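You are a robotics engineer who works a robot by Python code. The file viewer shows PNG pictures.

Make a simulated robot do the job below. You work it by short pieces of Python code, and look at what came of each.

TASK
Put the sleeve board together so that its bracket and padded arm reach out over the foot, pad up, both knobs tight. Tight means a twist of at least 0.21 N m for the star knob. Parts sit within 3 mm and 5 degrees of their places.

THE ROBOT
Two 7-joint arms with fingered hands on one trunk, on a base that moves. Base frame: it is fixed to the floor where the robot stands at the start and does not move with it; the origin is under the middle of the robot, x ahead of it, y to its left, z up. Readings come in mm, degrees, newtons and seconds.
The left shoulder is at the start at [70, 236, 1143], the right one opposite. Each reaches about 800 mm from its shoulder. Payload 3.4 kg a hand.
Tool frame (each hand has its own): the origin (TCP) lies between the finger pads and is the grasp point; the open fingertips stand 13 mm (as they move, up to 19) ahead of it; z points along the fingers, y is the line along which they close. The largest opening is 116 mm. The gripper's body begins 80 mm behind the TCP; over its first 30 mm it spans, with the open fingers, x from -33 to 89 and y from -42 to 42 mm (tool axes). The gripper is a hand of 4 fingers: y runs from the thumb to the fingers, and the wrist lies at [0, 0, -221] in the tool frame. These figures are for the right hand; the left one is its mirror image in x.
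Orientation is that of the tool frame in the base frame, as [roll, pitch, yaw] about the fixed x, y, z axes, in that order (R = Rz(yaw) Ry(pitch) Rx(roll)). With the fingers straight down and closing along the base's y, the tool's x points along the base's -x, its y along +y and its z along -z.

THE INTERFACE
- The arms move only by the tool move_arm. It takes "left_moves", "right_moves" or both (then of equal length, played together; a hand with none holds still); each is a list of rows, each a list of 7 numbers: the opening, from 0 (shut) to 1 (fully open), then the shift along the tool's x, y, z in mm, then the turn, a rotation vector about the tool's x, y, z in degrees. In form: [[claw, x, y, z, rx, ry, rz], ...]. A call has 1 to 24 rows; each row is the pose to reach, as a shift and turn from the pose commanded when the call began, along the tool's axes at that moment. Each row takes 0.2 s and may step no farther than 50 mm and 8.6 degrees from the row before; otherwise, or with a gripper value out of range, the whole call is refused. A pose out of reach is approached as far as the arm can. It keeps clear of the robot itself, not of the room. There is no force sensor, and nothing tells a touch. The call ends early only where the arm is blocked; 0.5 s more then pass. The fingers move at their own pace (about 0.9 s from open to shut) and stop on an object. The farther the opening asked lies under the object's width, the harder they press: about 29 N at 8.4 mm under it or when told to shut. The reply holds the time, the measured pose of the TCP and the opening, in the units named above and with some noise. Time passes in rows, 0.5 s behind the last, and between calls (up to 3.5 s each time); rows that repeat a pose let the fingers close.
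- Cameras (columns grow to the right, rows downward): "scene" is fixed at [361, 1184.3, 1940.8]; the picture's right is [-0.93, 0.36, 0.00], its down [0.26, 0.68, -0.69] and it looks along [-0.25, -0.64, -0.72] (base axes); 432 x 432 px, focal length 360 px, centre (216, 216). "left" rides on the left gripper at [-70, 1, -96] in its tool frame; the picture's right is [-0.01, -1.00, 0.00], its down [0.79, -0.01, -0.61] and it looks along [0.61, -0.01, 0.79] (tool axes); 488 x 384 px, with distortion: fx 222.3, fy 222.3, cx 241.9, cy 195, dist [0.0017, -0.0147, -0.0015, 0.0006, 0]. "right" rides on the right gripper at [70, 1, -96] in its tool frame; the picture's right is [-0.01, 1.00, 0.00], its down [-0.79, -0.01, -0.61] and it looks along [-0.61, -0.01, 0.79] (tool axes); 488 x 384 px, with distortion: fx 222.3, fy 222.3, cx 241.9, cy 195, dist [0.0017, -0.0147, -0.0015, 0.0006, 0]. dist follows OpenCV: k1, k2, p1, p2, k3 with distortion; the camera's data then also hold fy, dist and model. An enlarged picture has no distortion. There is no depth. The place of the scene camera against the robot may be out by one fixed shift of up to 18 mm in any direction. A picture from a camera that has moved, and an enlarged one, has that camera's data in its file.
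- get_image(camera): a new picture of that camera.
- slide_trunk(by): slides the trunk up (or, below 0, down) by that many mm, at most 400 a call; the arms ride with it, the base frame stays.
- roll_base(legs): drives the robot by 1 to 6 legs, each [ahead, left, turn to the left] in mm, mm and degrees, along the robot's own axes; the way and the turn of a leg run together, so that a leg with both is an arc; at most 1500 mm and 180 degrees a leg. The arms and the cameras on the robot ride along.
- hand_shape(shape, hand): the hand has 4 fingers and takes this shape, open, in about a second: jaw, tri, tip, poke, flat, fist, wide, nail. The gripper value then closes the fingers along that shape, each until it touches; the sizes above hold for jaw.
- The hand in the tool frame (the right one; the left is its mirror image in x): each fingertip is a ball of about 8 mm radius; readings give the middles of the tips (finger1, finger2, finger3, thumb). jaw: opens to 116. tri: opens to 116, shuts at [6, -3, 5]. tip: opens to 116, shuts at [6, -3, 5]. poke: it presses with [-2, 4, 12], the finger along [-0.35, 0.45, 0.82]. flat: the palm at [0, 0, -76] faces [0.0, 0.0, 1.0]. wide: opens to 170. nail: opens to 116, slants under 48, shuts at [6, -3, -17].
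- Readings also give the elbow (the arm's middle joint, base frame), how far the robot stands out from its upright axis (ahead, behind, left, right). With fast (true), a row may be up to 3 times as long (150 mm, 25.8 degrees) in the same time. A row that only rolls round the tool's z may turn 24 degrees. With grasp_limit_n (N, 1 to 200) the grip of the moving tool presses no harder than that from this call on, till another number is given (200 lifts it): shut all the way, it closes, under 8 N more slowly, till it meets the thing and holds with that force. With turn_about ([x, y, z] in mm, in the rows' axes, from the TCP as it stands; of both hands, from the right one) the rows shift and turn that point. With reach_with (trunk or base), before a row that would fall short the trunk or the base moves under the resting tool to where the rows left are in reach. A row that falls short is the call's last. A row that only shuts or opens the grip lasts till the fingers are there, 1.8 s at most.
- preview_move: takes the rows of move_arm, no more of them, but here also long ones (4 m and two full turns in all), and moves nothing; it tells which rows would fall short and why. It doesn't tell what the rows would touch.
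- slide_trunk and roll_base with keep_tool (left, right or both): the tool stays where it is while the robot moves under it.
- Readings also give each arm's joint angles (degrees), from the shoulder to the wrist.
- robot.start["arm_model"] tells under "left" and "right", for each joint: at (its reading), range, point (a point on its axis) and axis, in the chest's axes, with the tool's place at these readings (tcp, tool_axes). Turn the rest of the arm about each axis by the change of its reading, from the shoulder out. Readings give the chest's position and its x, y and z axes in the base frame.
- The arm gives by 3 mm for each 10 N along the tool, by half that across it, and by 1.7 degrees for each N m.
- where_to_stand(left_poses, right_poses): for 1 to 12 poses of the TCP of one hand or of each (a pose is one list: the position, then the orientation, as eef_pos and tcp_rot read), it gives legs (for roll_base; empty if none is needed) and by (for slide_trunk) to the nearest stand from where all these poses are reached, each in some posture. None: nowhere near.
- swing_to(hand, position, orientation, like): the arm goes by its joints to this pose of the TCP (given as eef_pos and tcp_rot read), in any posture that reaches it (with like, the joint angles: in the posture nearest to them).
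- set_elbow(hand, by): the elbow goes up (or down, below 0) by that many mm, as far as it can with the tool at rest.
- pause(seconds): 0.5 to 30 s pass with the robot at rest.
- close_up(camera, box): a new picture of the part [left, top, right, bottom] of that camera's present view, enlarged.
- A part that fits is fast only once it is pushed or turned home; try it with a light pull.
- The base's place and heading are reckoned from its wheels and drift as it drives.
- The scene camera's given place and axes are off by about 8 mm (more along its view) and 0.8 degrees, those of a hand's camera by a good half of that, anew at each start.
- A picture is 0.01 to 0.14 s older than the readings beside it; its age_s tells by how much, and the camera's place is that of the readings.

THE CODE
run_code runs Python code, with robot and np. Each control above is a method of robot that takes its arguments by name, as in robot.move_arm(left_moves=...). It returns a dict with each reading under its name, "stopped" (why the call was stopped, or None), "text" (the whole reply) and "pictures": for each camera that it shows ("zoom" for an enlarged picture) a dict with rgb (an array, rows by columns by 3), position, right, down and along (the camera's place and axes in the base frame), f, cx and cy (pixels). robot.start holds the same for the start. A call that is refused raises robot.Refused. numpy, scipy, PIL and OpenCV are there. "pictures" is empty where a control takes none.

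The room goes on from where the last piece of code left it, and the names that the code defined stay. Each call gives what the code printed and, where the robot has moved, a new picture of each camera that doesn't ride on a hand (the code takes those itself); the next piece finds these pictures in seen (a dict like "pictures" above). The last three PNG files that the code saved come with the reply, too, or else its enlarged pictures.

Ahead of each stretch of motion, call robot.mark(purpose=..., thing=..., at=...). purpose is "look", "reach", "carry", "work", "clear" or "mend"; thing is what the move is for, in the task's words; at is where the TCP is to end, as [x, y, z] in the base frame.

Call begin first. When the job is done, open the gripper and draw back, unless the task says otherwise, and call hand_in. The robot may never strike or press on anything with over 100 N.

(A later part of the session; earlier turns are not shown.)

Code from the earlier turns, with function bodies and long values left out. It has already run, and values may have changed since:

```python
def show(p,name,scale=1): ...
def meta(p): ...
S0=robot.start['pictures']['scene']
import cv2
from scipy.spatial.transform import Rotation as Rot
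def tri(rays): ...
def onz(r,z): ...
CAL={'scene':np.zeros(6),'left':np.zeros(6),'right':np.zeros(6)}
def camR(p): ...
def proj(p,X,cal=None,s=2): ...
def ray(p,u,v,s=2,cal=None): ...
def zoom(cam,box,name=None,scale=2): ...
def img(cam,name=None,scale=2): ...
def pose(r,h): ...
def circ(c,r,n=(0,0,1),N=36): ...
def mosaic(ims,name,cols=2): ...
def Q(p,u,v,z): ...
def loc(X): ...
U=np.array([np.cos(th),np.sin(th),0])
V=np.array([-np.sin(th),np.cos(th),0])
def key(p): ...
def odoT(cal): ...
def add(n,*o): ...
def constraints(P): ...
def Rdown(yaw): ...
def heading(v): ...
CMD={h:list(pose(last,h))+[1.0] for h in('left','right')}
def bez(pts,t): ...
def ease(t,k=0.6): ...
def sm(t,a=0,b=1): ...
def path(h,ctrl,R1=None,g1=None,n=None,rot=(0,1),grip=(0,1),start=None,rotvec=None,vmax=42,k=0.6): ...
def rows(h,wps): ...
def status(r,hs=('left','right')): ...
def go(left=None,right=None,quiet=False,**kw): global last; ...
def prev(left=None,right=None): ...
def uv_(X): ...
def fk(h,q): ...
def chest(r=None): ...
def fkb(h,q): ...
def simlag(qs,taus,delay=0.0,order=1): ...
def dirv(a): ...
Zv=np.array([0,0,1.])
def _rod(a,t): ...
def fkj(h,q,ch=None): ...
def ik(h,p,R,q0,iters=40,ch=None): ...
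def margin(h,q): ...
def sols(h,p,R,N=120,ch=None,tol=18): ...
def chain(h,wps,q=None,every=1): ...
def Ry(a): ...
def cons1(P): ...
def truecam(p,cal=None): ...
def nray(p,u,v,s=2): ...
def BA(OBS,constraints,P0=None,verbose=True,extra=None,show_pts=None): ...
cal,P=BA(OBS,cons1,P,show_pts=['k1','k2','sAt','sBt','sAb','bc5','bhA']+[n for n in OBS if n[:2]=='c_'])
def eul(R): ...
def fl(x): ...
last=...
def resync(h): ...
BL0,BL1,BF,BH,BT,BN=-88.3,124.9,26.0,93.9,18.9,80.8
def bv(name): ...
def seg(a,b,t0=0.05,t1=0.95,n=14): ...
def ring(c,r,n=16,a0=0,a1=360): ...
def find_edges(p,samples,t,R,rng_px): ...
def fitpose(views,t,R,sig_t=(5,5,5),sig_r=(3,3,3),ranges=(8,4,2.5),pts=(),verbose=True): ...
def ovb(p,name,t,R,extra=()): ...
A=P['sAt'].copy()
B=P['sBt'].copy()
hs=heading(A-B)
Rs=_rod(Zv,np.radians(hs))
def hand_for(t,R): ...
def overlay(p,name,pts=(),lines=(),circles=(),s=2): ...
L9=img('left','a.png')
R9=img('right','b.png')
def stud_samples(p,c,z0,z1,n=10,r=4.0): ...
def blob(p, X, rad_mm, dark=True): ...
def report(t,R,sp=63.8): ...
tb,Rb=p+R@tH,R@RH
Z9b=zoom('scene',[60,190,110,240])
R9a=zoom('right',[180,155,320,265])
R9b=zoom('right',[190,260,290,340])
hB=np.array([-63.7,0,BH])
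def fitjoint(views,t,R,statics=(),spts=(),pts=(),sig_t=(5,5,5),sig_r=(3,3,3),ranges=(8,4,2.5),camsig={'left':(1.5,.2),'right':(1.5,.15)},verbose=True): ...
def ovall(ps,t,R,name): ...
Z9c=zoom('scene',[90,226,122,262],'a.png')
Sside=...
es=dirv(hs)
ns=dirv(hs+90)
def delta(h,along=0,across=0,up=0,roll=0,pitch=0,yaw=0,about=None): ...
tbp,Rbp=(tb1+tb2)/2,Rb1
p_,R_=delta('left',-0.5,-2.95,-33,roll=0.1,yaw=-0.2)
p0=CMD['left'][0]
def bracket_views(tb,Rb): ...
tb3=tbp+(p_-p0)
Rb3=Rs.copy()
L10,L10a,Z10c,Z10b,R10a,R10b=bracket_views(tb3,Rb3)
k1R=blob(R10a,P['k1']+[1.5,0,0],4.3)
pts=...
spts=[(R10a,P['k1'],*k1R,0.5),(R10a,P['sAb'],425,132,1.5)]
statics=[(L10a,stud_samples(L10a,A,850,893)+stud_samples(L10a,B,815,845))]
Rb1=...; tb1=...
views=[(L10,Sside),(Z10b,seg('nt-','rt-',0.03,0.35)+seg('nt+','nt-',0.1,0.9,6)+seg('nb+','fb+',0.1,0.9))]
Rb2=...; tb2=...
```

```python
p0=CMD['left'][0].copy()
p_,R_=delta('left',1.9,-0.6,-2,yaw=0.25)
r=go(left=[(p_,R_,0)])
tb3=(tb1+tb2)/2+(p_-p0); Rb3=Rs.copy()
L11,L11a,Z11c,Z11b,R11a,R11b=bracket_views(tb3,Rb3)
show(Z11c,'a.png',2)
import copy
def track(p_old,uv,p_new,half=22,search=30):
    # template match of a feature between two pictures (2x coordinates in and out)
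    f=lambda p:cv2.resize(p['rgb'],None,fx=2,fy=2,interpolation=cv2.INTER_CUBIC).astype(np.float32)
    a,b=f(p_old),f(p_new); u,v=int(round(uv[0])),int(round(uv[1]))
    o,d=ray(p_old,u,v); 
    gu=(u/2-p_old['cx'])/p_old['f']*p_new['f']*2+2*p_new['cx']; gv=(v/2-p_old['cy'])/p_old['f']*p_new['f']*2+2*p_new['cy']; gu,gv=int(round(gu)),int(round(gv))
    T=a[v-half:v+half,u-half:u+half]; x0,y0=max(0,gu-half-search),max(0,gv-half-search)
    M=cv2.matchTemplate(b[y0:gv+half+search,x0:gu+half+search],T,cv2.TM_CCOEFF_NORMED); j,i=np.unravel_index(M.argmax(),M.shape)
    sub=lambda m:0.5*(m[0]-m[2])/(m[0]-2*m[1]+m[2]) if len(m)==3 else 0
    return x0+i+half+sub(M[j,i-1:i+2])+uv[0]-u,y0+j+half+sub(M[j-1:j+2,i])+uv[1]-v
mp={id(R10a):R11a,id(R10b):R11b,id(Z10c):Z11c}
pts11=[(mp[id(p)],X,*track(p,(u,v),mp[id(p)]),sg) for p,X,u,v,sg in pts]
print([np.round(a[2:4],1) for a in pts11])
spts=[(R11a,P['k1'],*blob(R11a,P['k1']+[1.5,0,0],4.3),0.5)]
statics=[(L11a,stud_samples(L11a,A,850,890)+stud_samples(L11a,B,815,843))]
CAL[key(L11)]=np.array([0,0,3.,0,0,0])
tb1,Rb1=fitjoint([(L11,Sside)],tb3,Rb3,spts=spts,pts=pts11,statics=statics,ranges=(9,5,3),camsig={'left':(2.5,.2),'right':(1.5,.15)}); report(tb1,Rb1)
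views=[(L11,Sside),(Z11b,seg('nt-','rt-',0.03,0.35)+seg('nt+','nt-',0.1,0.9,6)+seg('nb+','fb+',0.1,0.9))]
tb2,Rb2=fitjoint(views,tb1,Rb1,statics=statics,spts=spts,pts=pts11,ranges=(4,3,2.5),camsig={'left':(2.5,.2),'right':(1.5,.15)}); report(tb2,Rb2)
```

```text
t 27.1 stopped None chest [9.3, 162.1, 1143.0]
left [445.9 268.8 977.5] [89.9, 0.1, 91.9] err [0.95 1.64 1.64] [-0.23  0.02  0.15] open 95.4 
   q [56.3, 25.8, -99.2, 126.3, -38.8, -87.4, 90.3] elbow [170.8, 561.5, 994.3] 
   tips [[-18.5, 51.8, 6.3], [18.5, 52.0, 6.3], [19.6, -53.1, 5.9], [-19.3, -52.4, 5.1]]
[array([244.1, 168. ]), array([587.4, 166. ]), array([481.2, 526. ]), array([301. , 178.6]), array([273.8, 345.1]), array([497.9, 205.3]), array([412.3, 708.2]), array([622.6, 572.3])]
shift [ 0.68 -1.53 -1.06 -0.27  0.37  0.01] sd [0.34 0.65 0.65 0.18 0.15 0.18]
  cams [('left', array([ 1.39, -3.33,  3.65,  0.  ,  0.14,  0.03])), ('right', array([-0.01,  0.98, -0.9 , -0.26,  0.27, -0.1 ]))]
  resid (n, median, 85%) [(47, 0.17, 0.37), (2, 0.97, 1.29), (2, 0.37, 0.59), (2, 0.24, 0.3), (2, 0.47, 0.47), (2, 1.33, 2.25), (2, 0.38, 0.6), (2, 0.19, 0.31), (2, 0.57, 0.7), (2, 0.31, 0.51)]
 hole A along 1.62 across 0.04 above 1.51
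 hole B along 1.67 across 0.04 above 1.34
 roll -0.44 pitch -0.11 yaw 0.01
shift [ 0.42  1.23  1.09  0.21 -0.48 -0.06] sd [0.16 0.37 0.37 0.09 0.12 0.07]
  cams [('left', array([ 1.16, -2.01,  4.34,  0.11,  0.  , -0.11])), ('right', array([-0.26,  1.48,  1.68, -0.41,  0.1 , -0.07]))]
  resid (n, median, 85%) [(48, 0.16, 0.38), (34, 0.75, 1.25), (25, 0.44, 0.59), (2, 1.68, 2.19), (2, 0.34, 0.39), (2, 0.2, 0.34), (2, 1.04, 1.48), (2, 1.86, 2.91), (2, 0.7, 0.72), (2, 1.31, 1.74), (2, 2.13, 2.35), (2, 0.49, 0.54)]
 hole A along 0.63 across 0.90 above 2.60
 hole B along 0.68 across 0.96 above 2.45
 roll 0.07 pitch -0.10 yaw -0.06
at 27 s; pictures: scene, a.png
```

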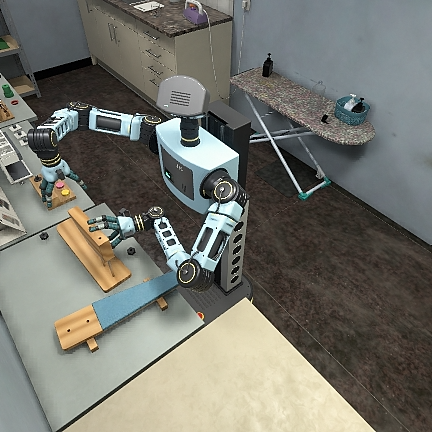

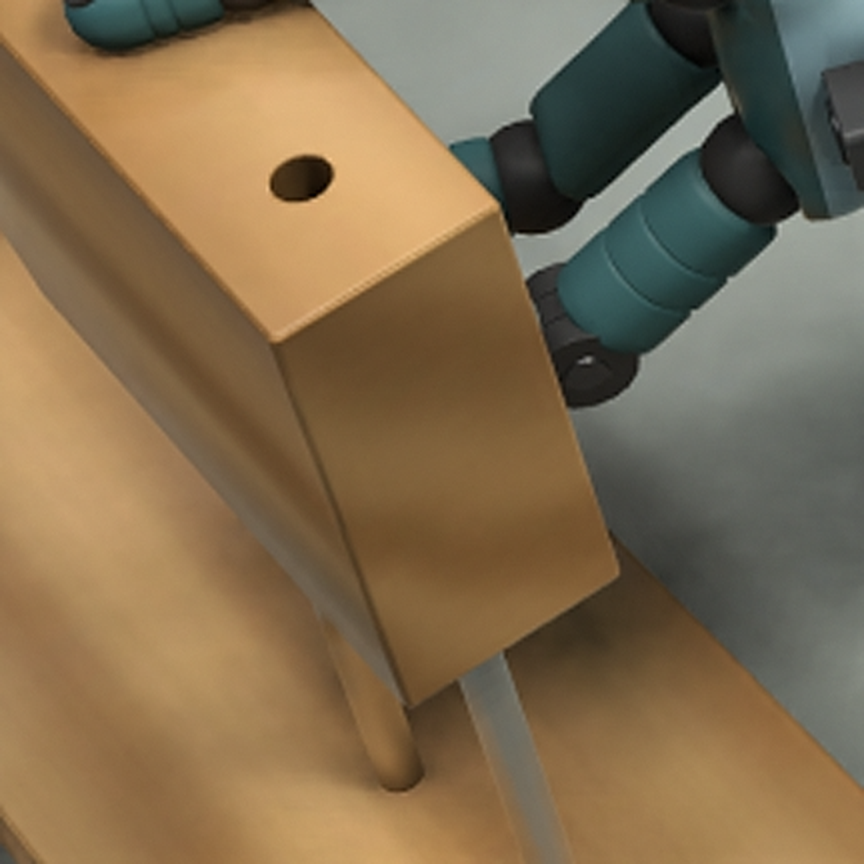

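```python
def direct(L,La_,t,R):
    t,R=fitpose([(L,Sside)],t,R,sig_t=(5,5,5),sig_r=(.3,.3,.3),ranges=(9,4,2.5),verbose=False)
    out=[]
    for x,(z0,z1),c in((0,(850,888),A),(-63.8,(815,843),B)):
        es_=find_edges(La_,stud_samples(La_,c,z0,z1),np.zeros(3),np.eye(3),14)
        h=R@[x,0,0]+t; hh=np.r_[h[:2],0]
        d=[]
        for X,m,n in es_:
            o,dd=ray(La_,*m,s=1); nn=np.cross(Zv,dd); nn/=np.linalg.norm(nn); d.append((h+R[:,2]*(X[2]-h[2])-o)@nn*np.sign(nn@es))
        d=np.array(d); out.append((round(float((np.median(d[d>d.mean()])+np.median(d[d<d.mean()]))/2),2),round(float(np.ptp(d)),1),len(d),np.round([nn@es,nn@ns]*np.sign(nn@es) if False else np.array([nn@es,nn@ns])*np.sign(nn@es),2)))
    return out
print(direct(L10,L10a,tb2-(p_-p0),Rs)); print(direct(L11,L11a,tb2,Rs))
statics=[(L11a,stud_samples(L11a,A,850,888)+stud_samples(L11a,B,815,843))]
tb1,Rb1=fitjoint([(L11,Sside)],tb2,Rb2,spts=spts,pts=pts11,statics=statics,ranges=(9,5,3),camsig={'left':(2.5,.2),'right':(1.5,.15)}); report(tb1,Rb1)
show(L11a,'a.png',2)
```

```text
[(-2.42, 8.0, 18, array([0.96, 0.27])), (-1.19, 8.1, 20, array([0.77, 0.64]))]
[(0.45, 9.5, 16, array([0.97, 0.24])), (1.11, 7.9, 20, array([0.75, 0.66]))]
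shift [-0.37 -0.53 -0.52 -0.14  0.43  0.1 ] sd [0.34 0.41 0.52 0.19 0.14 0.19]
  cams [('left', array([ 0.81, -1.89,  3.49,  0.23, -0.04, -0.26])), ('right', array([ 0.16,  1.33,  0.53, -0.34,  0.2 , -0.06]))]
  resid (n, median, 85%) [(47, 0.28, 0.61), (35, 0.44, 0.89), (2, 1.18, 1.54), (2, 0.53, 0.77), (2, 0.2, 0.31), (2, 0.46, 0.48), (2, 1.35, 2.27), (2, 0.37, 0.62), (2, 0.09, 0.12), (2, 0.8, 1.05), (2, 0.46, 0.62)]
 hole A along 0.99 across 0.36 above 2.09
 hole B along 1.04 across 0.31 above 1.96
 roll -0.38 pitch -0.07 yaw 0.04
at 27 s; pictures: a.png
```

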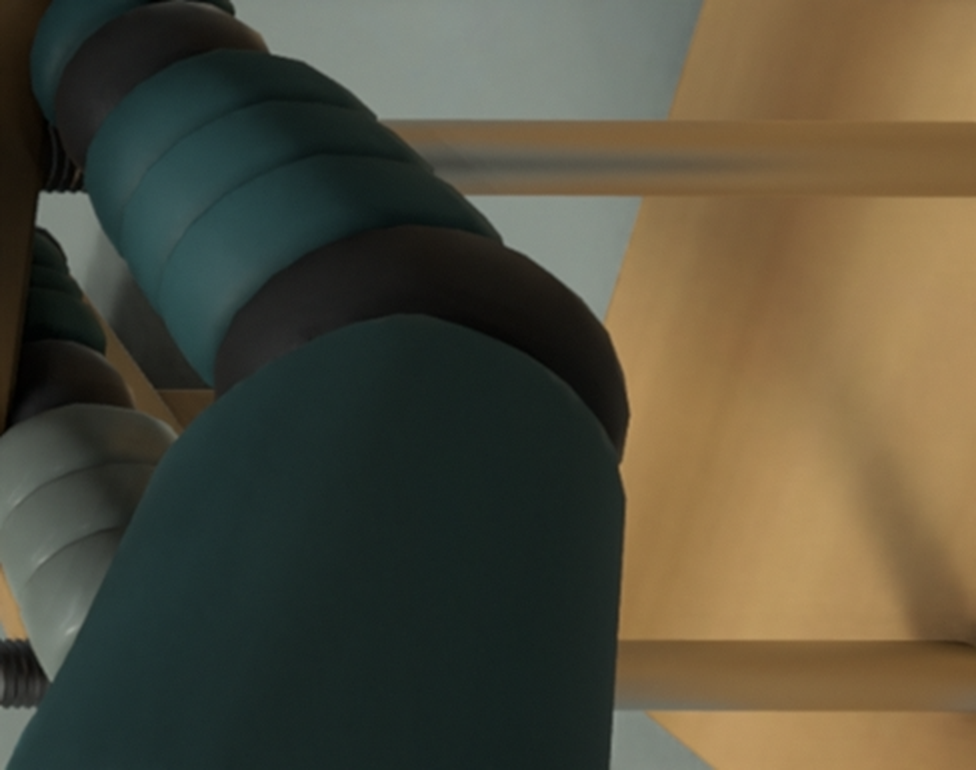

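```python
p0=CMD['left'][0].copy()
pa,R_=delta('left',-0.6,-0.5,-1.2,roll=0.1)
w=[(pa,R_,0)]+[(pa-[0,0,z],R_,0) for z in(2.5,4.5,6.3)]
robot.mark(purpose='carry',thing='bracket',at=fl(pa-[0,0,88]))
r=go(left=w)
def measure_bracket(tb3,old_pts,oldpics,z1=(850,880),z2=(812,835)):
    L,La_,Zc_,Zb_,Ra_,Rb_=bracket_views(tb3,Rs)
    return L,La_,Zc_,Zb_,Ra_,Rb_
tb3=tb1+(w[-1][0]-p0)
L12,L12a,Z12c,Z12b,R12a,R12b=bracket_views(tb3,Rs)
mp={id(R11a):R12a,id(R11b):R12b,id(Z11c):Z12c}
pts12=[(mp[id(p)],X,*track(p,(u,v),mp[id(p)],search=70),sg) for p,X,u,v,sg in pts11]
spts=[(R12a,P['k1'],*blob(R12a,P['k1']+[1.5,0,0],4.3),0.5)]
statics=[(L12a,stud_samples(L12a,A,850,880)+stud_samples(L12a,B,812,835))]
CAL[key(L12)]=np.array([0,0,3.,0,0,0])
tb1,Rb1=fitjoint([(L12,Sside)],tb3,Rs,spts=spts,pts=pts12,statics=statics,ranges=(14,5,3),camsig={'left':(2.5,.2),'right':(1.5,.15)}); report(tb1,Rb1)
show(Z12c,'a.png',2); show(L12,'b.png',2)
```

```text
t 28.3 stopped None chest [9.5, 162.1, 1143.0]
left [443.6 268.1 969.9] [89.7, 0.1, 92.1] err [-0.66  0.57  1.54] [-0.26 -0.09  0.35] open 95.4 
   q [55.5, 26.0, -100.0, 125.9, -40.2, -87.3, 91.0] elbow [169.5, 558.6, 991.6] 
   tips [[-18.5, 51.8, 6.3], [18.5, 52.0, 6.3], [19.6, -53.1, 5.9], [-19.3, -52.4, 5.1]]
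shift [-1.07  0.31  1.   -0.31  0.02  0.08] sd [0.38 0.4  0.47 0.18 0.19 0.19]
  cams [('left', array([ 0.3 , -1.7 ,  2.19,  0.02, -0.12, -0.17])), ('right', array([-0.19,  1.27,  0.38, -0.36,  0.2 , -0.1 ]))]
  resid (n, median, 85%) [(47, 0.21, 0.58), (38, 0.45, 0.73), (2, 1.49, 2.06), (2, 0.39, 0.47), (2, 0.24, 0.36), (2, 0.17, 0.17), (2, 1.51, 2.5), (2, 0.45, 0.75), (2, 4.59, 7.24), (2, 1.12, 1.22), (2, 0.43, 0.59)]
 hole A along -0.30 across -1.02 above -4.41
 hole B along -0.24 across -1.12 above -4.77
 roll -0.13 pitch -0.28 yaw 0.08
at 28 s; pictures: scene, a.png, b.png
```

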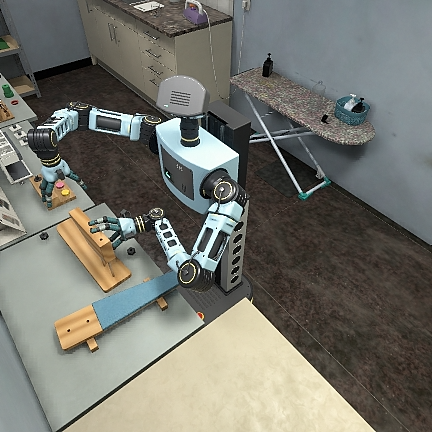

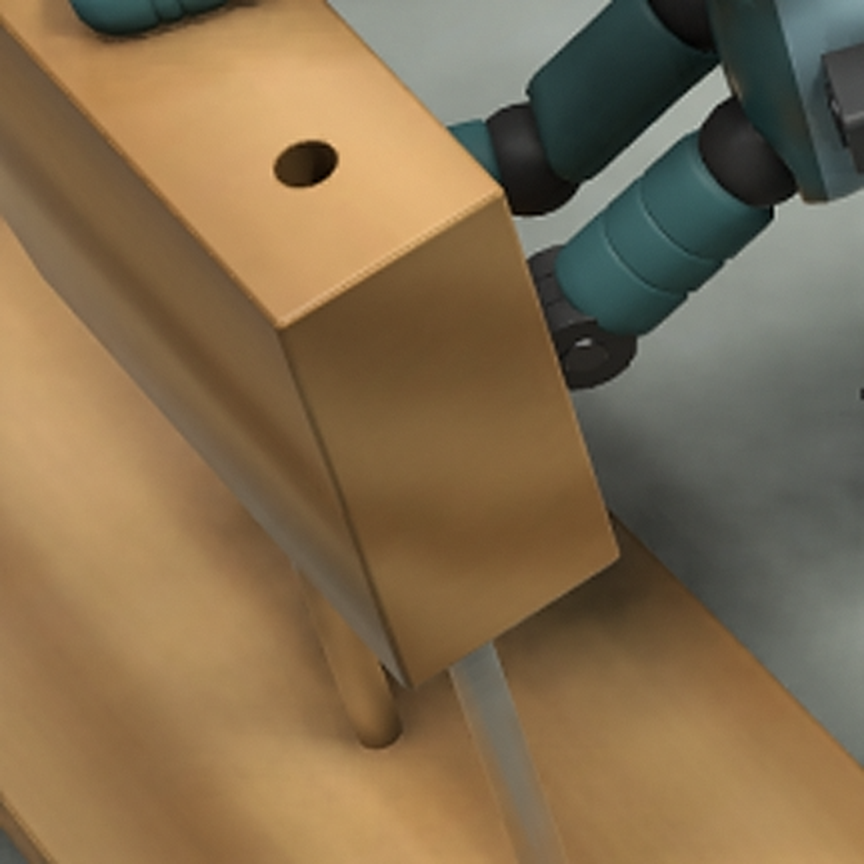

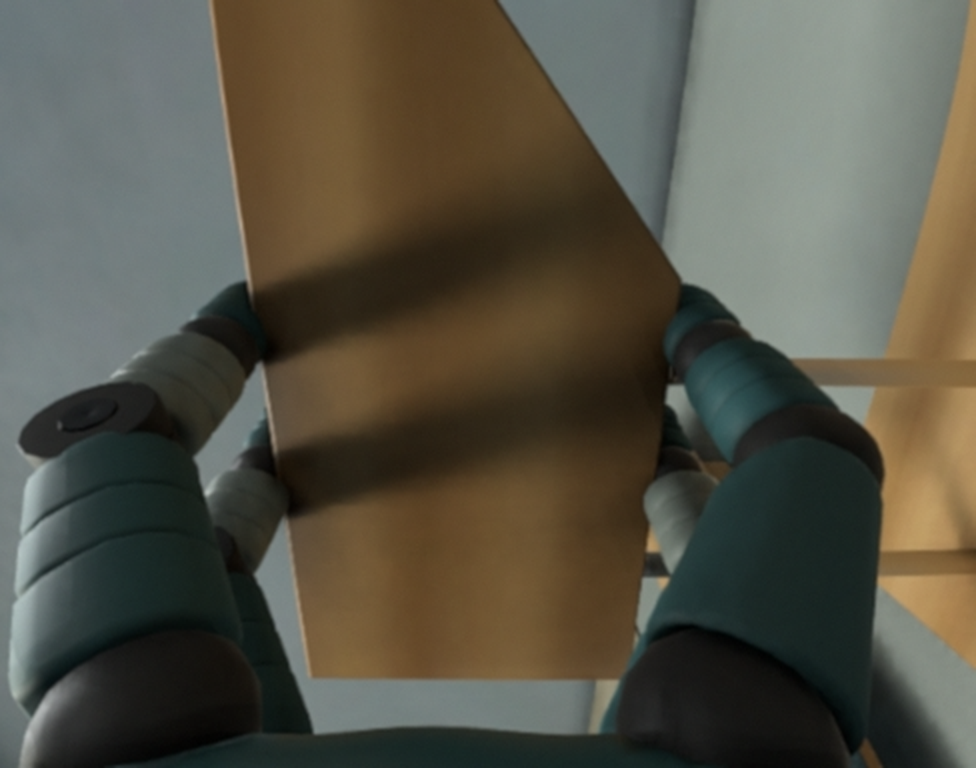

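```python
p0=CMD['left'][0].copy()
pa,R_=delta('left',0.1,0.6,-25,roll=0.1,pitch=0.1)
r=go(left=path('left',[pa],R_,n=6,k=0.4))
tb3=tb1+(pa-p0)
L13,L13a,Z13c,Z13b,R13a,R13b=bracket_views(tb3,Rs)
ovall((R13a,R13b,Z13c,Z13b),tb3,Rs,'a.png'); show(L13,'b.png',2)
```

```text
t 29.8 stopped None chest [9.5, 162.1, 1143.0]
left [443.7 267.4 945.1] [89.7, -0.5, 92.0] err [-1.16 -0.26  1.74] [ 0.21 -0.01  0.24] open 95.4 
   q [53.3, 25.7, -101.9, 122.3, -43.7, -86.0, 93.4] elbow [162.5, 555.9, 984.9] 
   tips [[-18.5, 51.8, 6.3], [18.5, 52.0, 6.3], [19.6, -53.1, 5.9], [-19.3, -52.4, 5.1]]
at 30 s; pictures: scene, a.png, b.png
```

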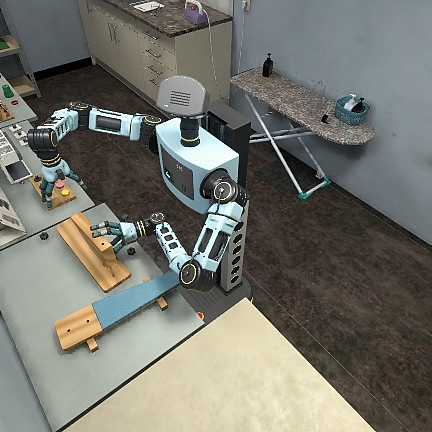

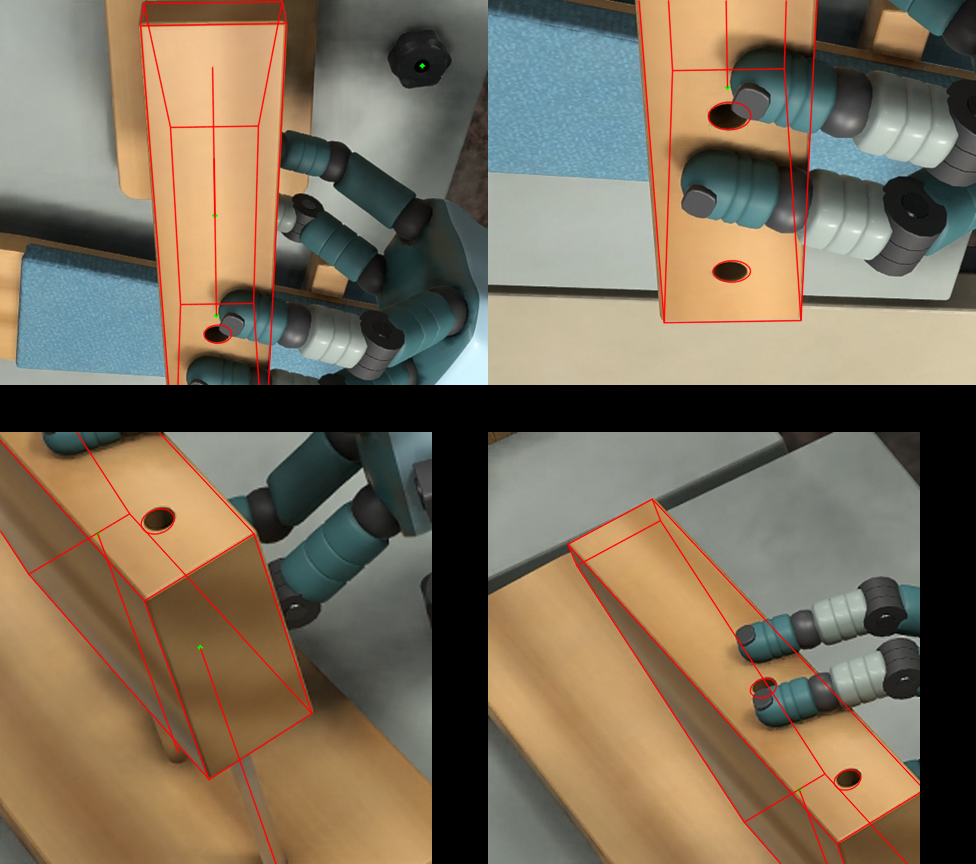

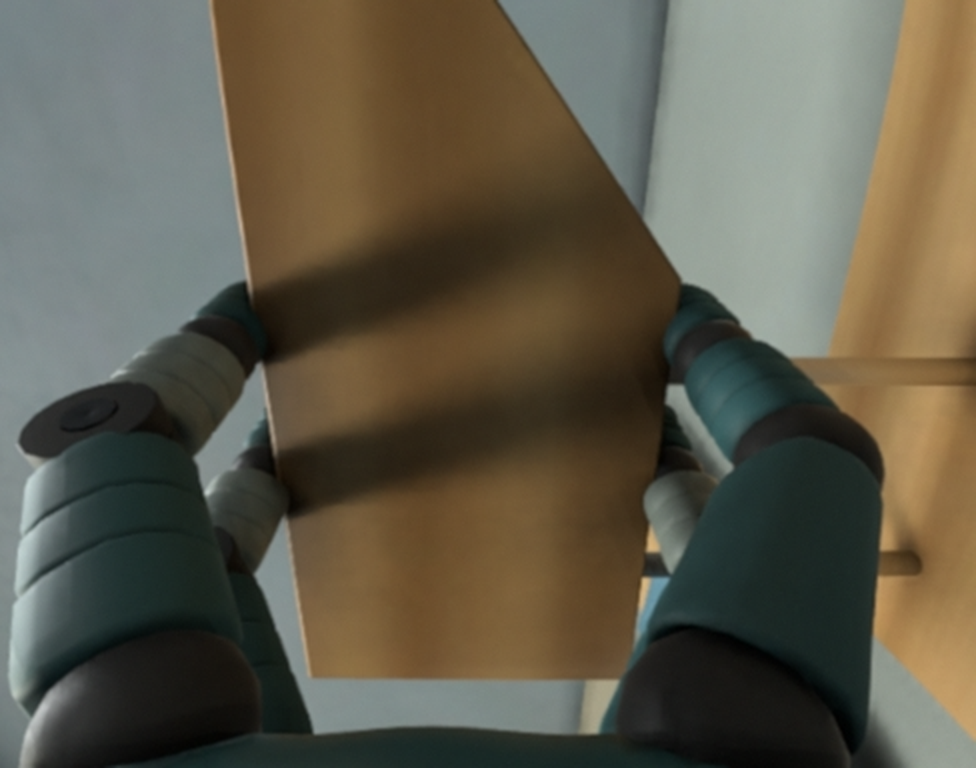

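```python
p0=CMD['left'][0].copy()
pa,R_=delta('left',0,0.2,-55)
CMD['right'][0]=np.array([508.0,126.6,1079.0])
GR=A+72*es; GR[2]=845+BH-13
wr=path('right',[GR+8*es+[0,0,120],GR+[0,0,80],GR],Rdown(hs),0.72,n=13,k=0.8)
wl=path('left',[pa],R_,n=9,k=0.5)
wl=wl+[wl[-1]]*(len(wr)-len(wl))
prev(left=wl,right=wr)
robot.mark(purpose='carry',thing='bracket',at=fl(pa))
r=go(left=wl,right=wr)
tb3=tb3+(pa-p0)
R14=img('right','a.png'); L14=img('left','b.png'); Z14=zoom('scene',[65,200,155,290],'c.png')
```

```text
every row is in reach
left fingertips at the last pose, as now bent (base frame): [[451.0, 249.0, 941.0], [450.0, 287.0, 941.0], [450.0, 288.0, 836.0], [451.0, 250.0, 837.0]]
right fingertips at the last pose, as now bent (base frame): [[424.0, 158.0, 923.0], [410.0, 194.0, 923.0], [533.0, 243.0, 923.0], [547.0, 208.0, 923.0]]
t 33.7 stopped None chest [9.9, 161.0, 1147.8]
left [443.8 270.2 889.2] [89.6, -0.2, 92.1] err [-1.24  2.47  0.84] [-0.09 -0.12  0.34] open 95.4 
   q [49.9, 23.9, -106.7, 112.5, -49.4, -84.3, 101.7] elbow [160.7, 546.4, 972.0] 
   tips [[-18.5, 51.8, 6.3], [18.5, 52.0, 6.3], [19.6, -53.1, 5.9], [-19.3, -52.4, 5.1]]
right [480.  201.4 928.8] [179.9, 0.0, -68.0] err [ 0.48 -0.54  2.9 ] [-0.04  0.09  0.1 ] open 83.6 
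   q [91.1, 34.9, -90.6, 100.8, 90.9, -89.9, -118.5] elbow [415.0, -94.7, 1151.1] 
   tips [[19.2, 49.3, 4.1], [-19.5, 48.6, 4.1], [-19.6, -48.6, 4.1], [19.3, -49.7, 4.7]]
at 34 s; pictures: scene, a.png, b.png, c.png
```

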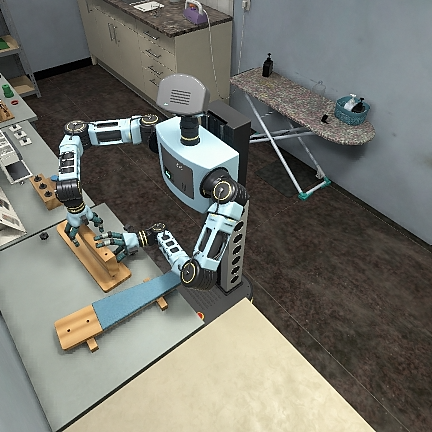

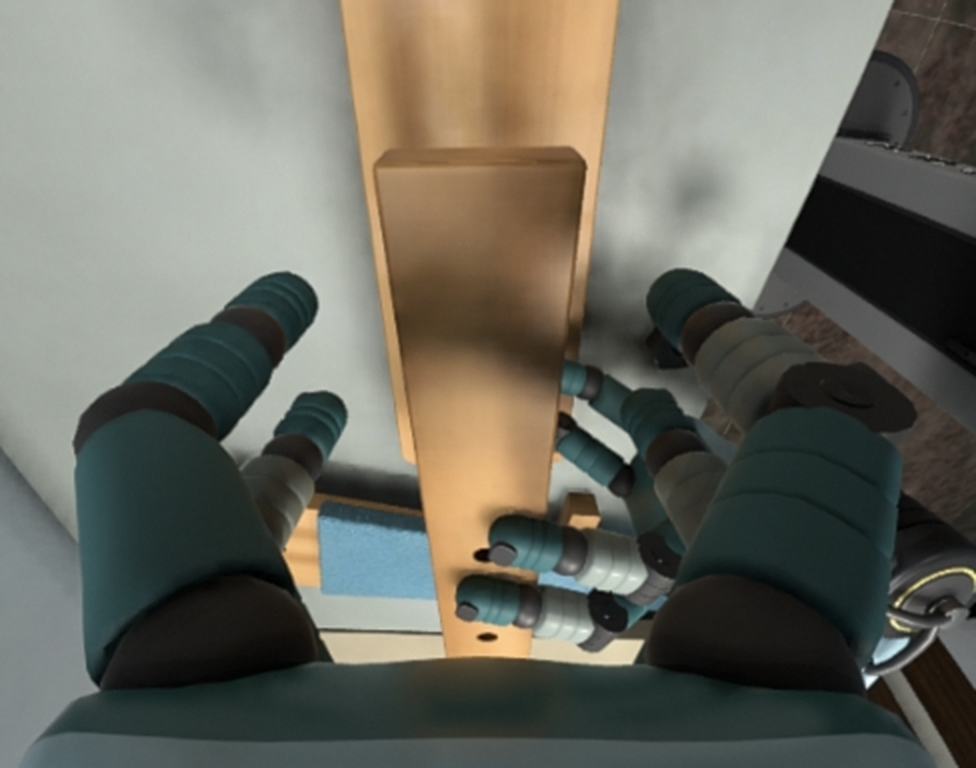

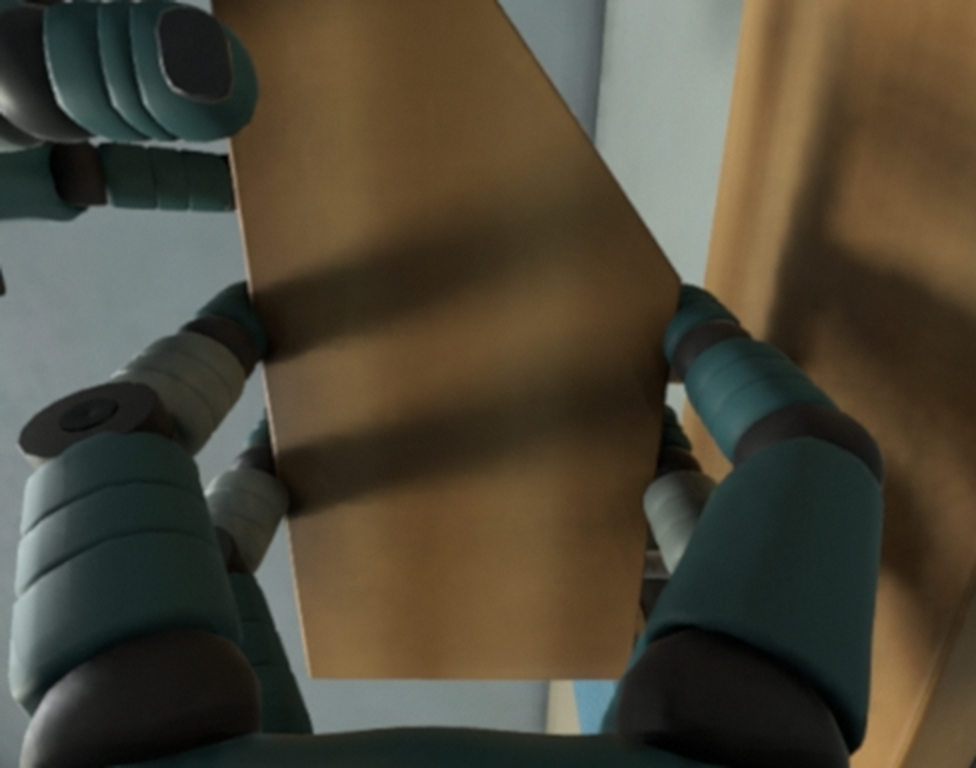

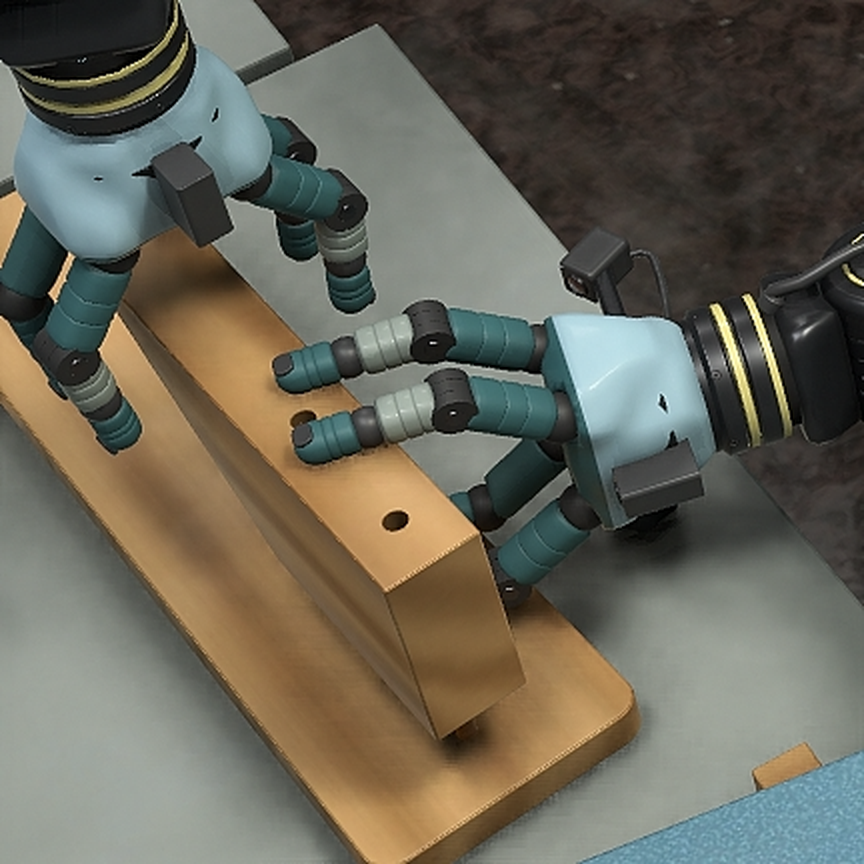

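```python
robot.mark(purpose='reach',thing='bracket',at=fl(GR))
pR,RR,_=CMD['right']; pR=pR-[0,0,2]
r=go(right=[(pR,RR,0.5),(pR,RR,0.0),(pR,RR,0.0),(pR,RR,0.0)])
pL,RL,_=CMD['left']; zt_=RL[:,2]
wl=[(pL,RL,0.88),(pL,RL,0.88)]+path('left',[pL-40*zt_,pL-52*zt_-14*es+[0,0,8]],None,0.88,n=6,start=(pL,RL,0.88))
prev(left=wl); chain('left',wl,every=3)
R15=img('right','a.png')
```

```text
t 36.2 stopped None chest [9.9, 161.0, 1147.8]
right [479.7 201.6 926.7] [179.8, 0.0, -68.0] err [ 0.18 -0.34  2.8 ] [-0.07  0.19  0.1 ] open 35.6 
   q [90.9, 34.9, -90.7, 100.9, 90.7, -89.8, -118.4] elbow [414.2, -96.9, 1150.6] 
   tips [[19.0, 23.6, 4.3], [-18.9, 23.7, 4.3], [-18.9, -25.2, 4.1], [18.9, -25.4, 3.6]]
every row is in reach
left fingertips at the last pose, as now bent (base frame): [[394.0, 261.0, 949.0], [393.0, 299.0, 949.0], [393.0, 299.0, 844.0], [393.0, 261.0, 845.0]]
left [505. 122. 888.] [  50.   24. -107.  112.  -49.  -84.  102.] 0.0 elbow [319. 473. 974.] wrist [292. 182. 887.]
left [488. 127. 889.] [  49.   25. -108.  115.  -51.  -86.  102.] 0.0 elbow [315. 478. 972.] wrist [275. 187. 888.]
left [458. 145. 894.] [  48.   29. -111.  121.  -55.  -89.  100.] 0.0 elbow [305. 493. 971.] wrist [245. 205. 893.]
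left [454. 150. 896.] [  48.   30. -111.  122.  -55.  -90.  100.] 0.0 elbow [304. 498. 972.] wrist [241. 210. 895.]
at 36 s; pictures: scene, a.png
```

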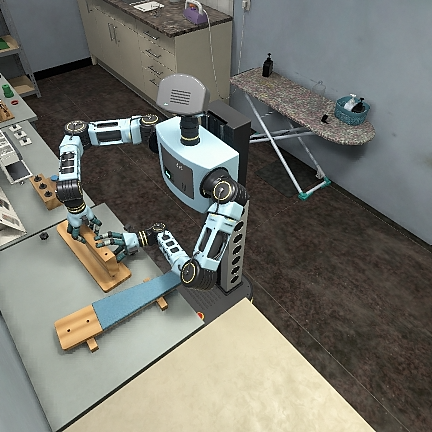

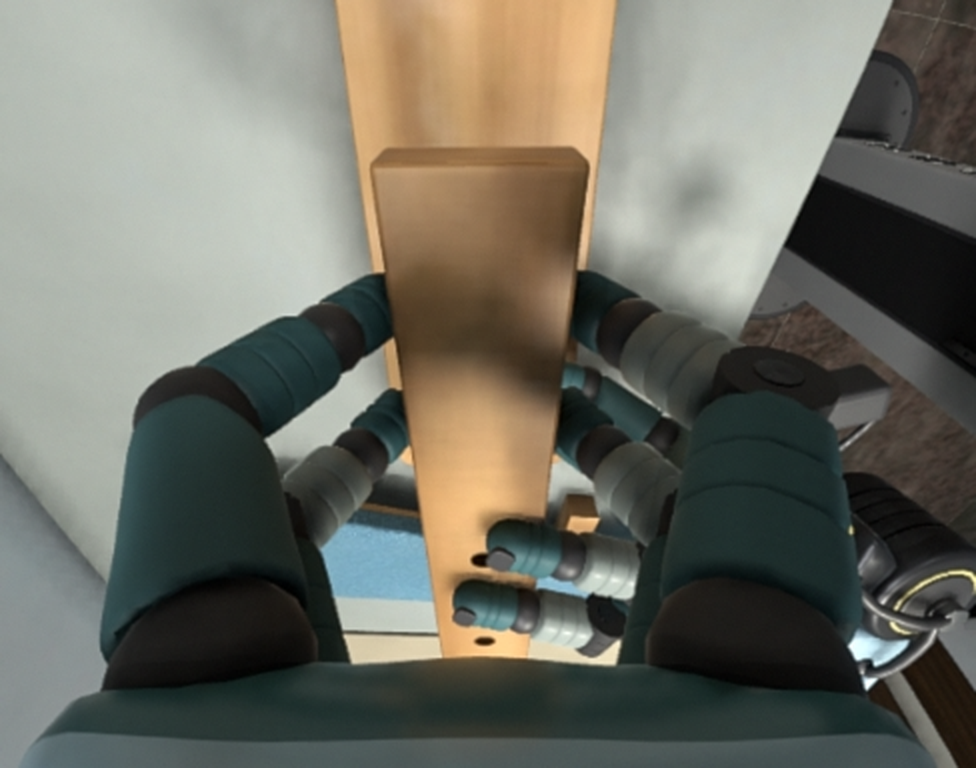

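```python
robot.mark(purpose='clear',thing='bracket',at=fl(wl[-1][0]))
r=go(left=wl)
Z16=zoom('scene',[75,215,155,295],'a.png'); L16=img('left','b.png')
```

```text
t 38.9 stopped None chest [9.1, 160.7, 1148.7]
left [387.2 279.6 896.9] [89.7, -0.3, 92.0] err [-0.65  0.47  0.8 ] [ 0.01 -0.02  0.24] open 102.4 
   q [47.3, 29.2, -111.2, 122.4, -55.5, -90.3, 99.3] elbow [137.0, 568.2, 971.2] 
   tips [[-18.7, 58.5, 5.0], [20.1, 59.0, 4.6], [18.8, -59.0, 5.3], [-18.5, -58.9, 5.6]]
at 39 s; pictures: scene, a.png, b.png
```

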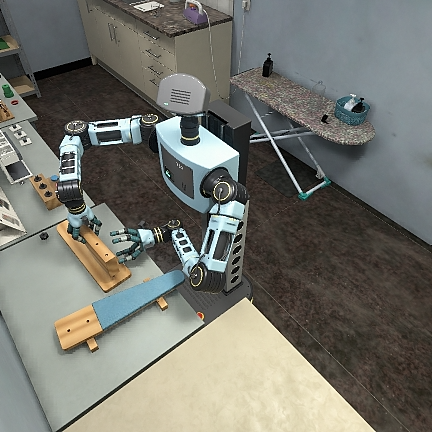

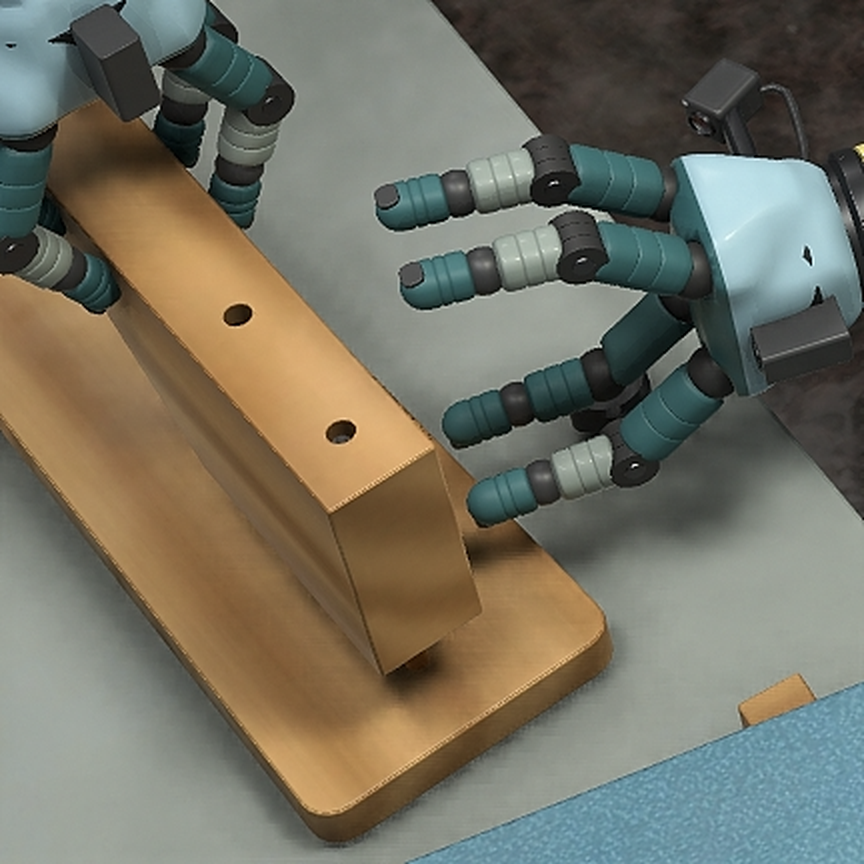

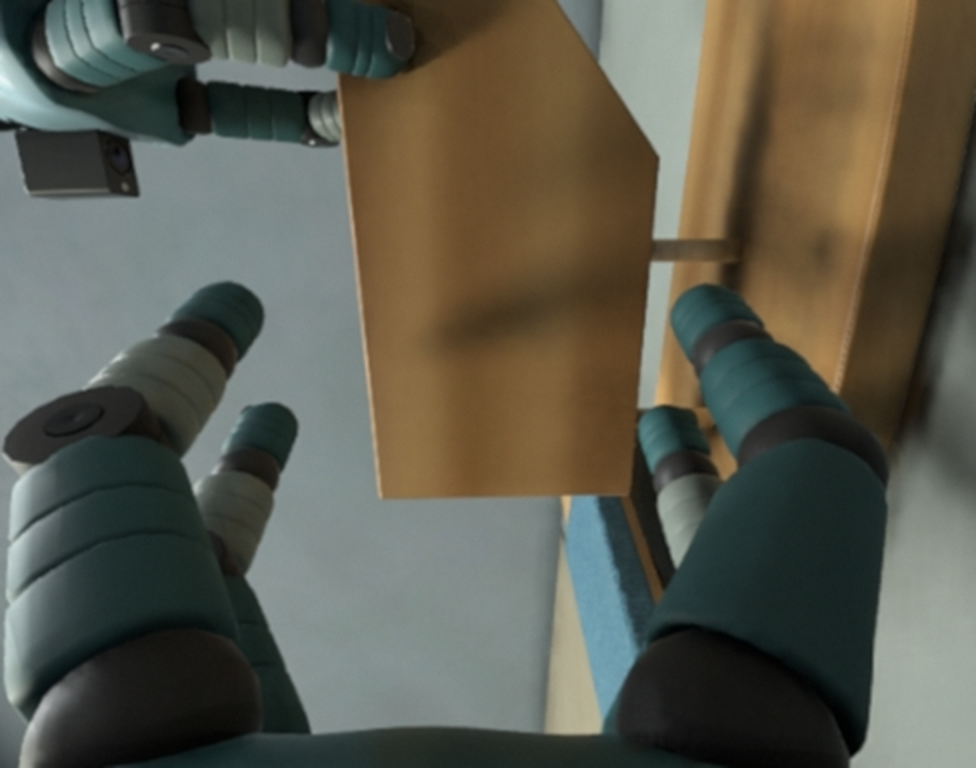

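```python
pts=[(Z16,np.array([0,0,BH]),237.5,314,0.5),(Z16,hB,341.5,432,0.5),(Z16,bv('rb+'),385,676,1),(Z16,bv('rb-'),482,609,1),(L16,bv('rt-'),379,499,1),(L16,bv('rb-'),629,496,1),(L16,bv('fb-'),660,157,1)]
spts=[(L16,P['sAb'],742,250,2)]
tb1,Rb1=fitjoint([],tb3,Rs,spts=spts,pts=pts,ranges=(3,),sig_t=(0.7,0.7,6),sig_r=(.5,.5,.5),camsig={'left':(2.5,.2)}); report(tb1,Rb1)
gap=tb1[2]-805.0; print('gap',gap)
pR,RR,_=CMD['right']
robot.mark(purpose='carry',thing='bracket',at=fl(pR-[0,0,gap]))
r=go(right=path('right',[pR-[0,0,gap+0.8]],n=8,k=0.9))
Z17=zoom('scene',[75,215,155,295],'a.png'); L17=img('left','b.png')
```

```text
shift [-0.02 -0.11 -1.12 -0.92 -0.73 -0.09] sd [0.49 0.56 0.92 0.35 0.29 0.29]
  cams [('left', array([ 0.9 , -1.21,  4.92,  0.01, -0.05, -0.03]))]
  resid (n, median, 85%) [(2, 0.5, 0.76), (2, 0.7, 0.82), (2, 0.19, 0.31), (2, 0.93, 1.07), (2, 0.14, 0.19), (2, 0.19, 0.2), (2, 0.04, 0.05), (2, 0.25, 0.31)]
 hole A along -0.10 across -0.29 above -85.53
 hole B along -0.04 across -0.18 above -86.84
 roll 0.33 pitch -1.13 yaw -0.09
gap 38.98748726776489
t 40.8 stopped None chest [9.0, 160.4, 1148.8]
right [479.3 200.2 886.3] [179.8, 0.0, -68.0] err [-0.22 -1.74  2.19] [-0.07  0.19  0.1 ] open 35.7 
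   q [86.7, 35.0, -92.9, 100.5, 86.5, -85.8, -118.6] elbow [414.5, -96.9, 1136.0] 
   tips [[19.0, 23.6, 4.3], [-18.9, 23.7, 4.3], [-18.9, -25.2, 4.1], [18.9, -25.4, 3.6]]
at 41 s; pictures: scene, a.png, b.png
```

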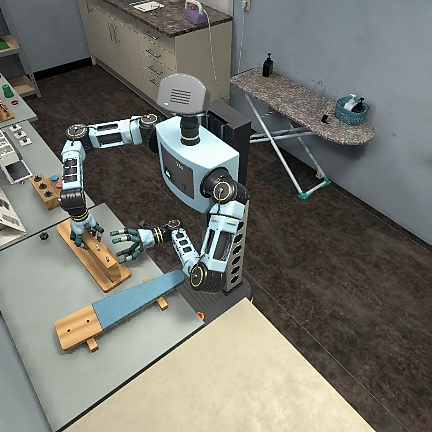

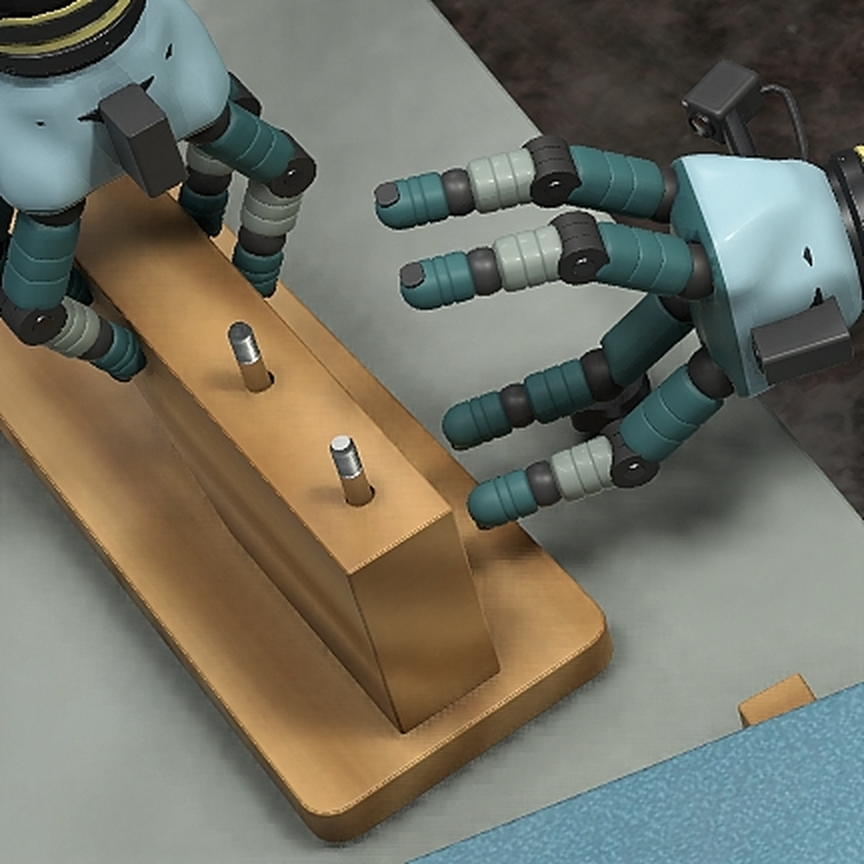

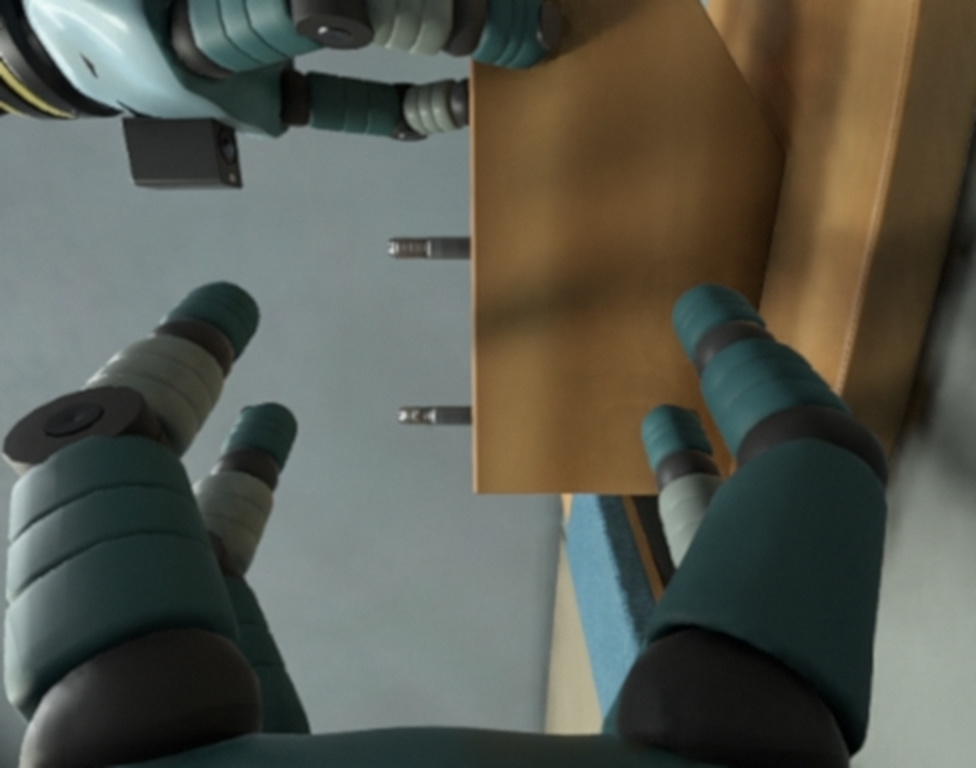

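```python
Za2=zoom('scene',[50,300,125,372],'a.png')
aA=onz(ray(Za2,*blob(Za2,np.array([539.,491,824]),4.5)),824.1); aB=onz(ray(Za2,*blob(Za2,np.array([602.,502.5,824]),4.5)),824.1)
ha=heading(aA-aB); print(aA,aB,ha,np.linalg.norm(aA-aB))
Za3=zoom('scene',[135,260,200,320],'b.png')
def UV(u,v,z): return u*U+v*V+z*Zv
def segd(a,b,c,d):
    T=np.linspace(0,1,12)[:,None]; return np.linalg.norm((a+(b-a)*T)[:,None]-(c+(d-c)*T)[None],axis=2).min()
def caps(h,q,g=1.0):
    p,R,pts,_=fkj(h,q); s=-1 if h=='left' else 1; W=lambda *x:p+R@np.array(x,float); y=8+58*g
    C=[(pts[1],pts[3],55),(pts[3],pts[5],52),(pts[5],W(0,0,-110),48),(W(s*40,0,-115),W(s*78,0,-100),16),(W(-s*43,0,-100),W(-s*43,0,-135),14)]
    for x in(-19,19):
        for sy in(-1,1): C+=[(W(x,sy*32,-76),W(x,sy*66,-42),12),(W(x,sy*66,-42),W(x,sy*y,5),10)]
    return C
def clear(C1,C2): return min(segd(a,b,c,d)-r1-r2 for a,b,r1 in C1 for c,d,r2 in C2)
BRK=[(A+x*es+[0,0,z-A[2]],A+x2*es+[0,0,z-A[2]],22) for x,x2,z in((-70,107,880),(-70,50,850),(-70,15,825))]+[(S,S-[0,0,30],5) for S in(A,B)]
def sim(wl,wr,ql=None,qr=None,every=2,obst=BRK,load=None):
    ql=np.array(last['left_joint angles']) if ql is None else ql; qr=np.array(last['right_joint angles']) if qr is None else qr
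    n=max(len(wl),len(wr)); wl=wl+[wl[-1]]*(n-len(wl)); wr=wr+[wr[-1]]*(n-len(wr))
    for i,(a,b) in enumerate(zip(wl,wr)):
        ql,e1=ik('left',a[0],a[1],ql); qr,e2=ik('right',b[0],b[1],qr)
        if i%every==0 or i==n-1:
            Cl,Cr=caps('left',ql,a[2]),caps('right',qr,b[2]); ex=''
            if load: Ld=load(a); ex=' load-R %d load-obst %d'%(clear(Ld,Cr),clear(Ld,obst))
            print(i,'L',np.round(uv_(a[0])),np.round(ql),'R',np.round(qr),'e %.0f %.0f'%(e1,e2),'L-R %d L-obst %d R-obst %d'%(clear(Cl,Cr),clear(Cl,obst),clear(Cr,obst))+ex)
    return ql,qr
GA=aB+172*dirv(ha); GA[2]=820.5; RA=Rdown(ha-180)
pL,RL,_=CMD['left']; pR,RR,_=CMD['right']
wl=path('left',[UV(420,215,960),UV(480,310,1000),GA+[0,0,130],GA+[0,0,50]],RA,1.0,rot=(0.05,0.88))
Robs=Rdown(237.5)@Ry(20); print(Robs[:,2]); Pobs=UV(350,20,1000)
wr=[(pR,RR,0.55),(pR,RR,0.75)]+path('right',[pR+[0,0,110],UV(470,20,1020),Pobs],Robs,1.0,n=len(wl)-2,rot=(0.25,1),start=(pR,RR,0.75))
print(len(wl)); ql,qr=sim(wl,wr)
```

```text
[539.72 490.84 824.1 ] [602.5  502.38 824.1 ] -169.58113825468115 63.831846836443034
[-0.18 -0.29 -0.94]
21
0 L [452. 154. 901.] [  48.   31. -111.  124.  -55.  -90.  100.] R [  86.   34.  -93.   99.   86.  -85. -119.] e 0 0 L-R 52 L-obst 15 R-obst 7
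2 L [447. 169. 913.] [  53.   39. -112.  133.  -49.  -84.   93.] R [  87.   34.  -93.  100.   87.  -86. -119.] e 0 0 L-R 62 L-obst 20 R-obst 20
4 L [445. 190. 930.] [  63.   50. -113.  144.  -35.  -74.   85.] R [  89.   34.  -91.  100.   89.  -88. -118.] e 1 0 L-R 71 L-obst 31 R-obst 25
6 L [449. 217. 946.] [ 103.   50. -139.  144.  -20.  -57.   95.] R [  91.   35.  -90.  101.   91.  -91. -117.] e 33 0 L-R 80 L-obst 27 R-obst 39
8 L [462. 247. 959.] [ 132.   59. -147.  144.   28.  -30.   58.] R [  94.   35.  -88.  103.   94.  -96. -111.] e 22 0 L-R 104 L-obst 53 R-obst 56
10 L [484. 276. 963.] [ 141.   60. -147.  139.   72.  -32.   14.] R [  97.   36.  -87.  105.   98. -100. -100.] e 0 0 L-R 136 L-obst 57 R-obst 71
12 L [510. 299. 955.] [ 139.   50. -144.  125.  103.  -38.  -21.] R [  99.   37.  -87.  110.  103. -104.  -87.] e 0 0 L-R 161 L-obst 50 R-obst 80
14 L [534. 312. 934.] [ 131.   41. -139.  111.  114.  -49.  -37.] R [ 100.   37.  -87.  115.  107. -106.  -73.] e 0 0 L-R 191 L-obst 49 R-obst 89
16 L [548. 318. 909.] [ 124.   33. -137.  100.  117.  -56.  -46.] R [ 101.   38.  -88.  118.  111. -106.  -60.] e 0 0 L-R 199 L-obst 39 R-obst 103
18 L [554. 319. 886.] [ 119.   28. -137.   94.  118.  -59.  -50.] R [ 101.   38.  -89.  121.  114. -106.  -50.] e 0 0 L-R 201 L-obst 37 R-obst 118
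20 L [555. 319. 870.] [ 117.   27. -138.   93.  117.  -57.  -50.] R [ 101.   38.  -90.  123.  116. -105.  -43.] e 0 0 L-R 208 L-obst 37 R-obst 130
at 41 s; pictures: a.png, b.png
```

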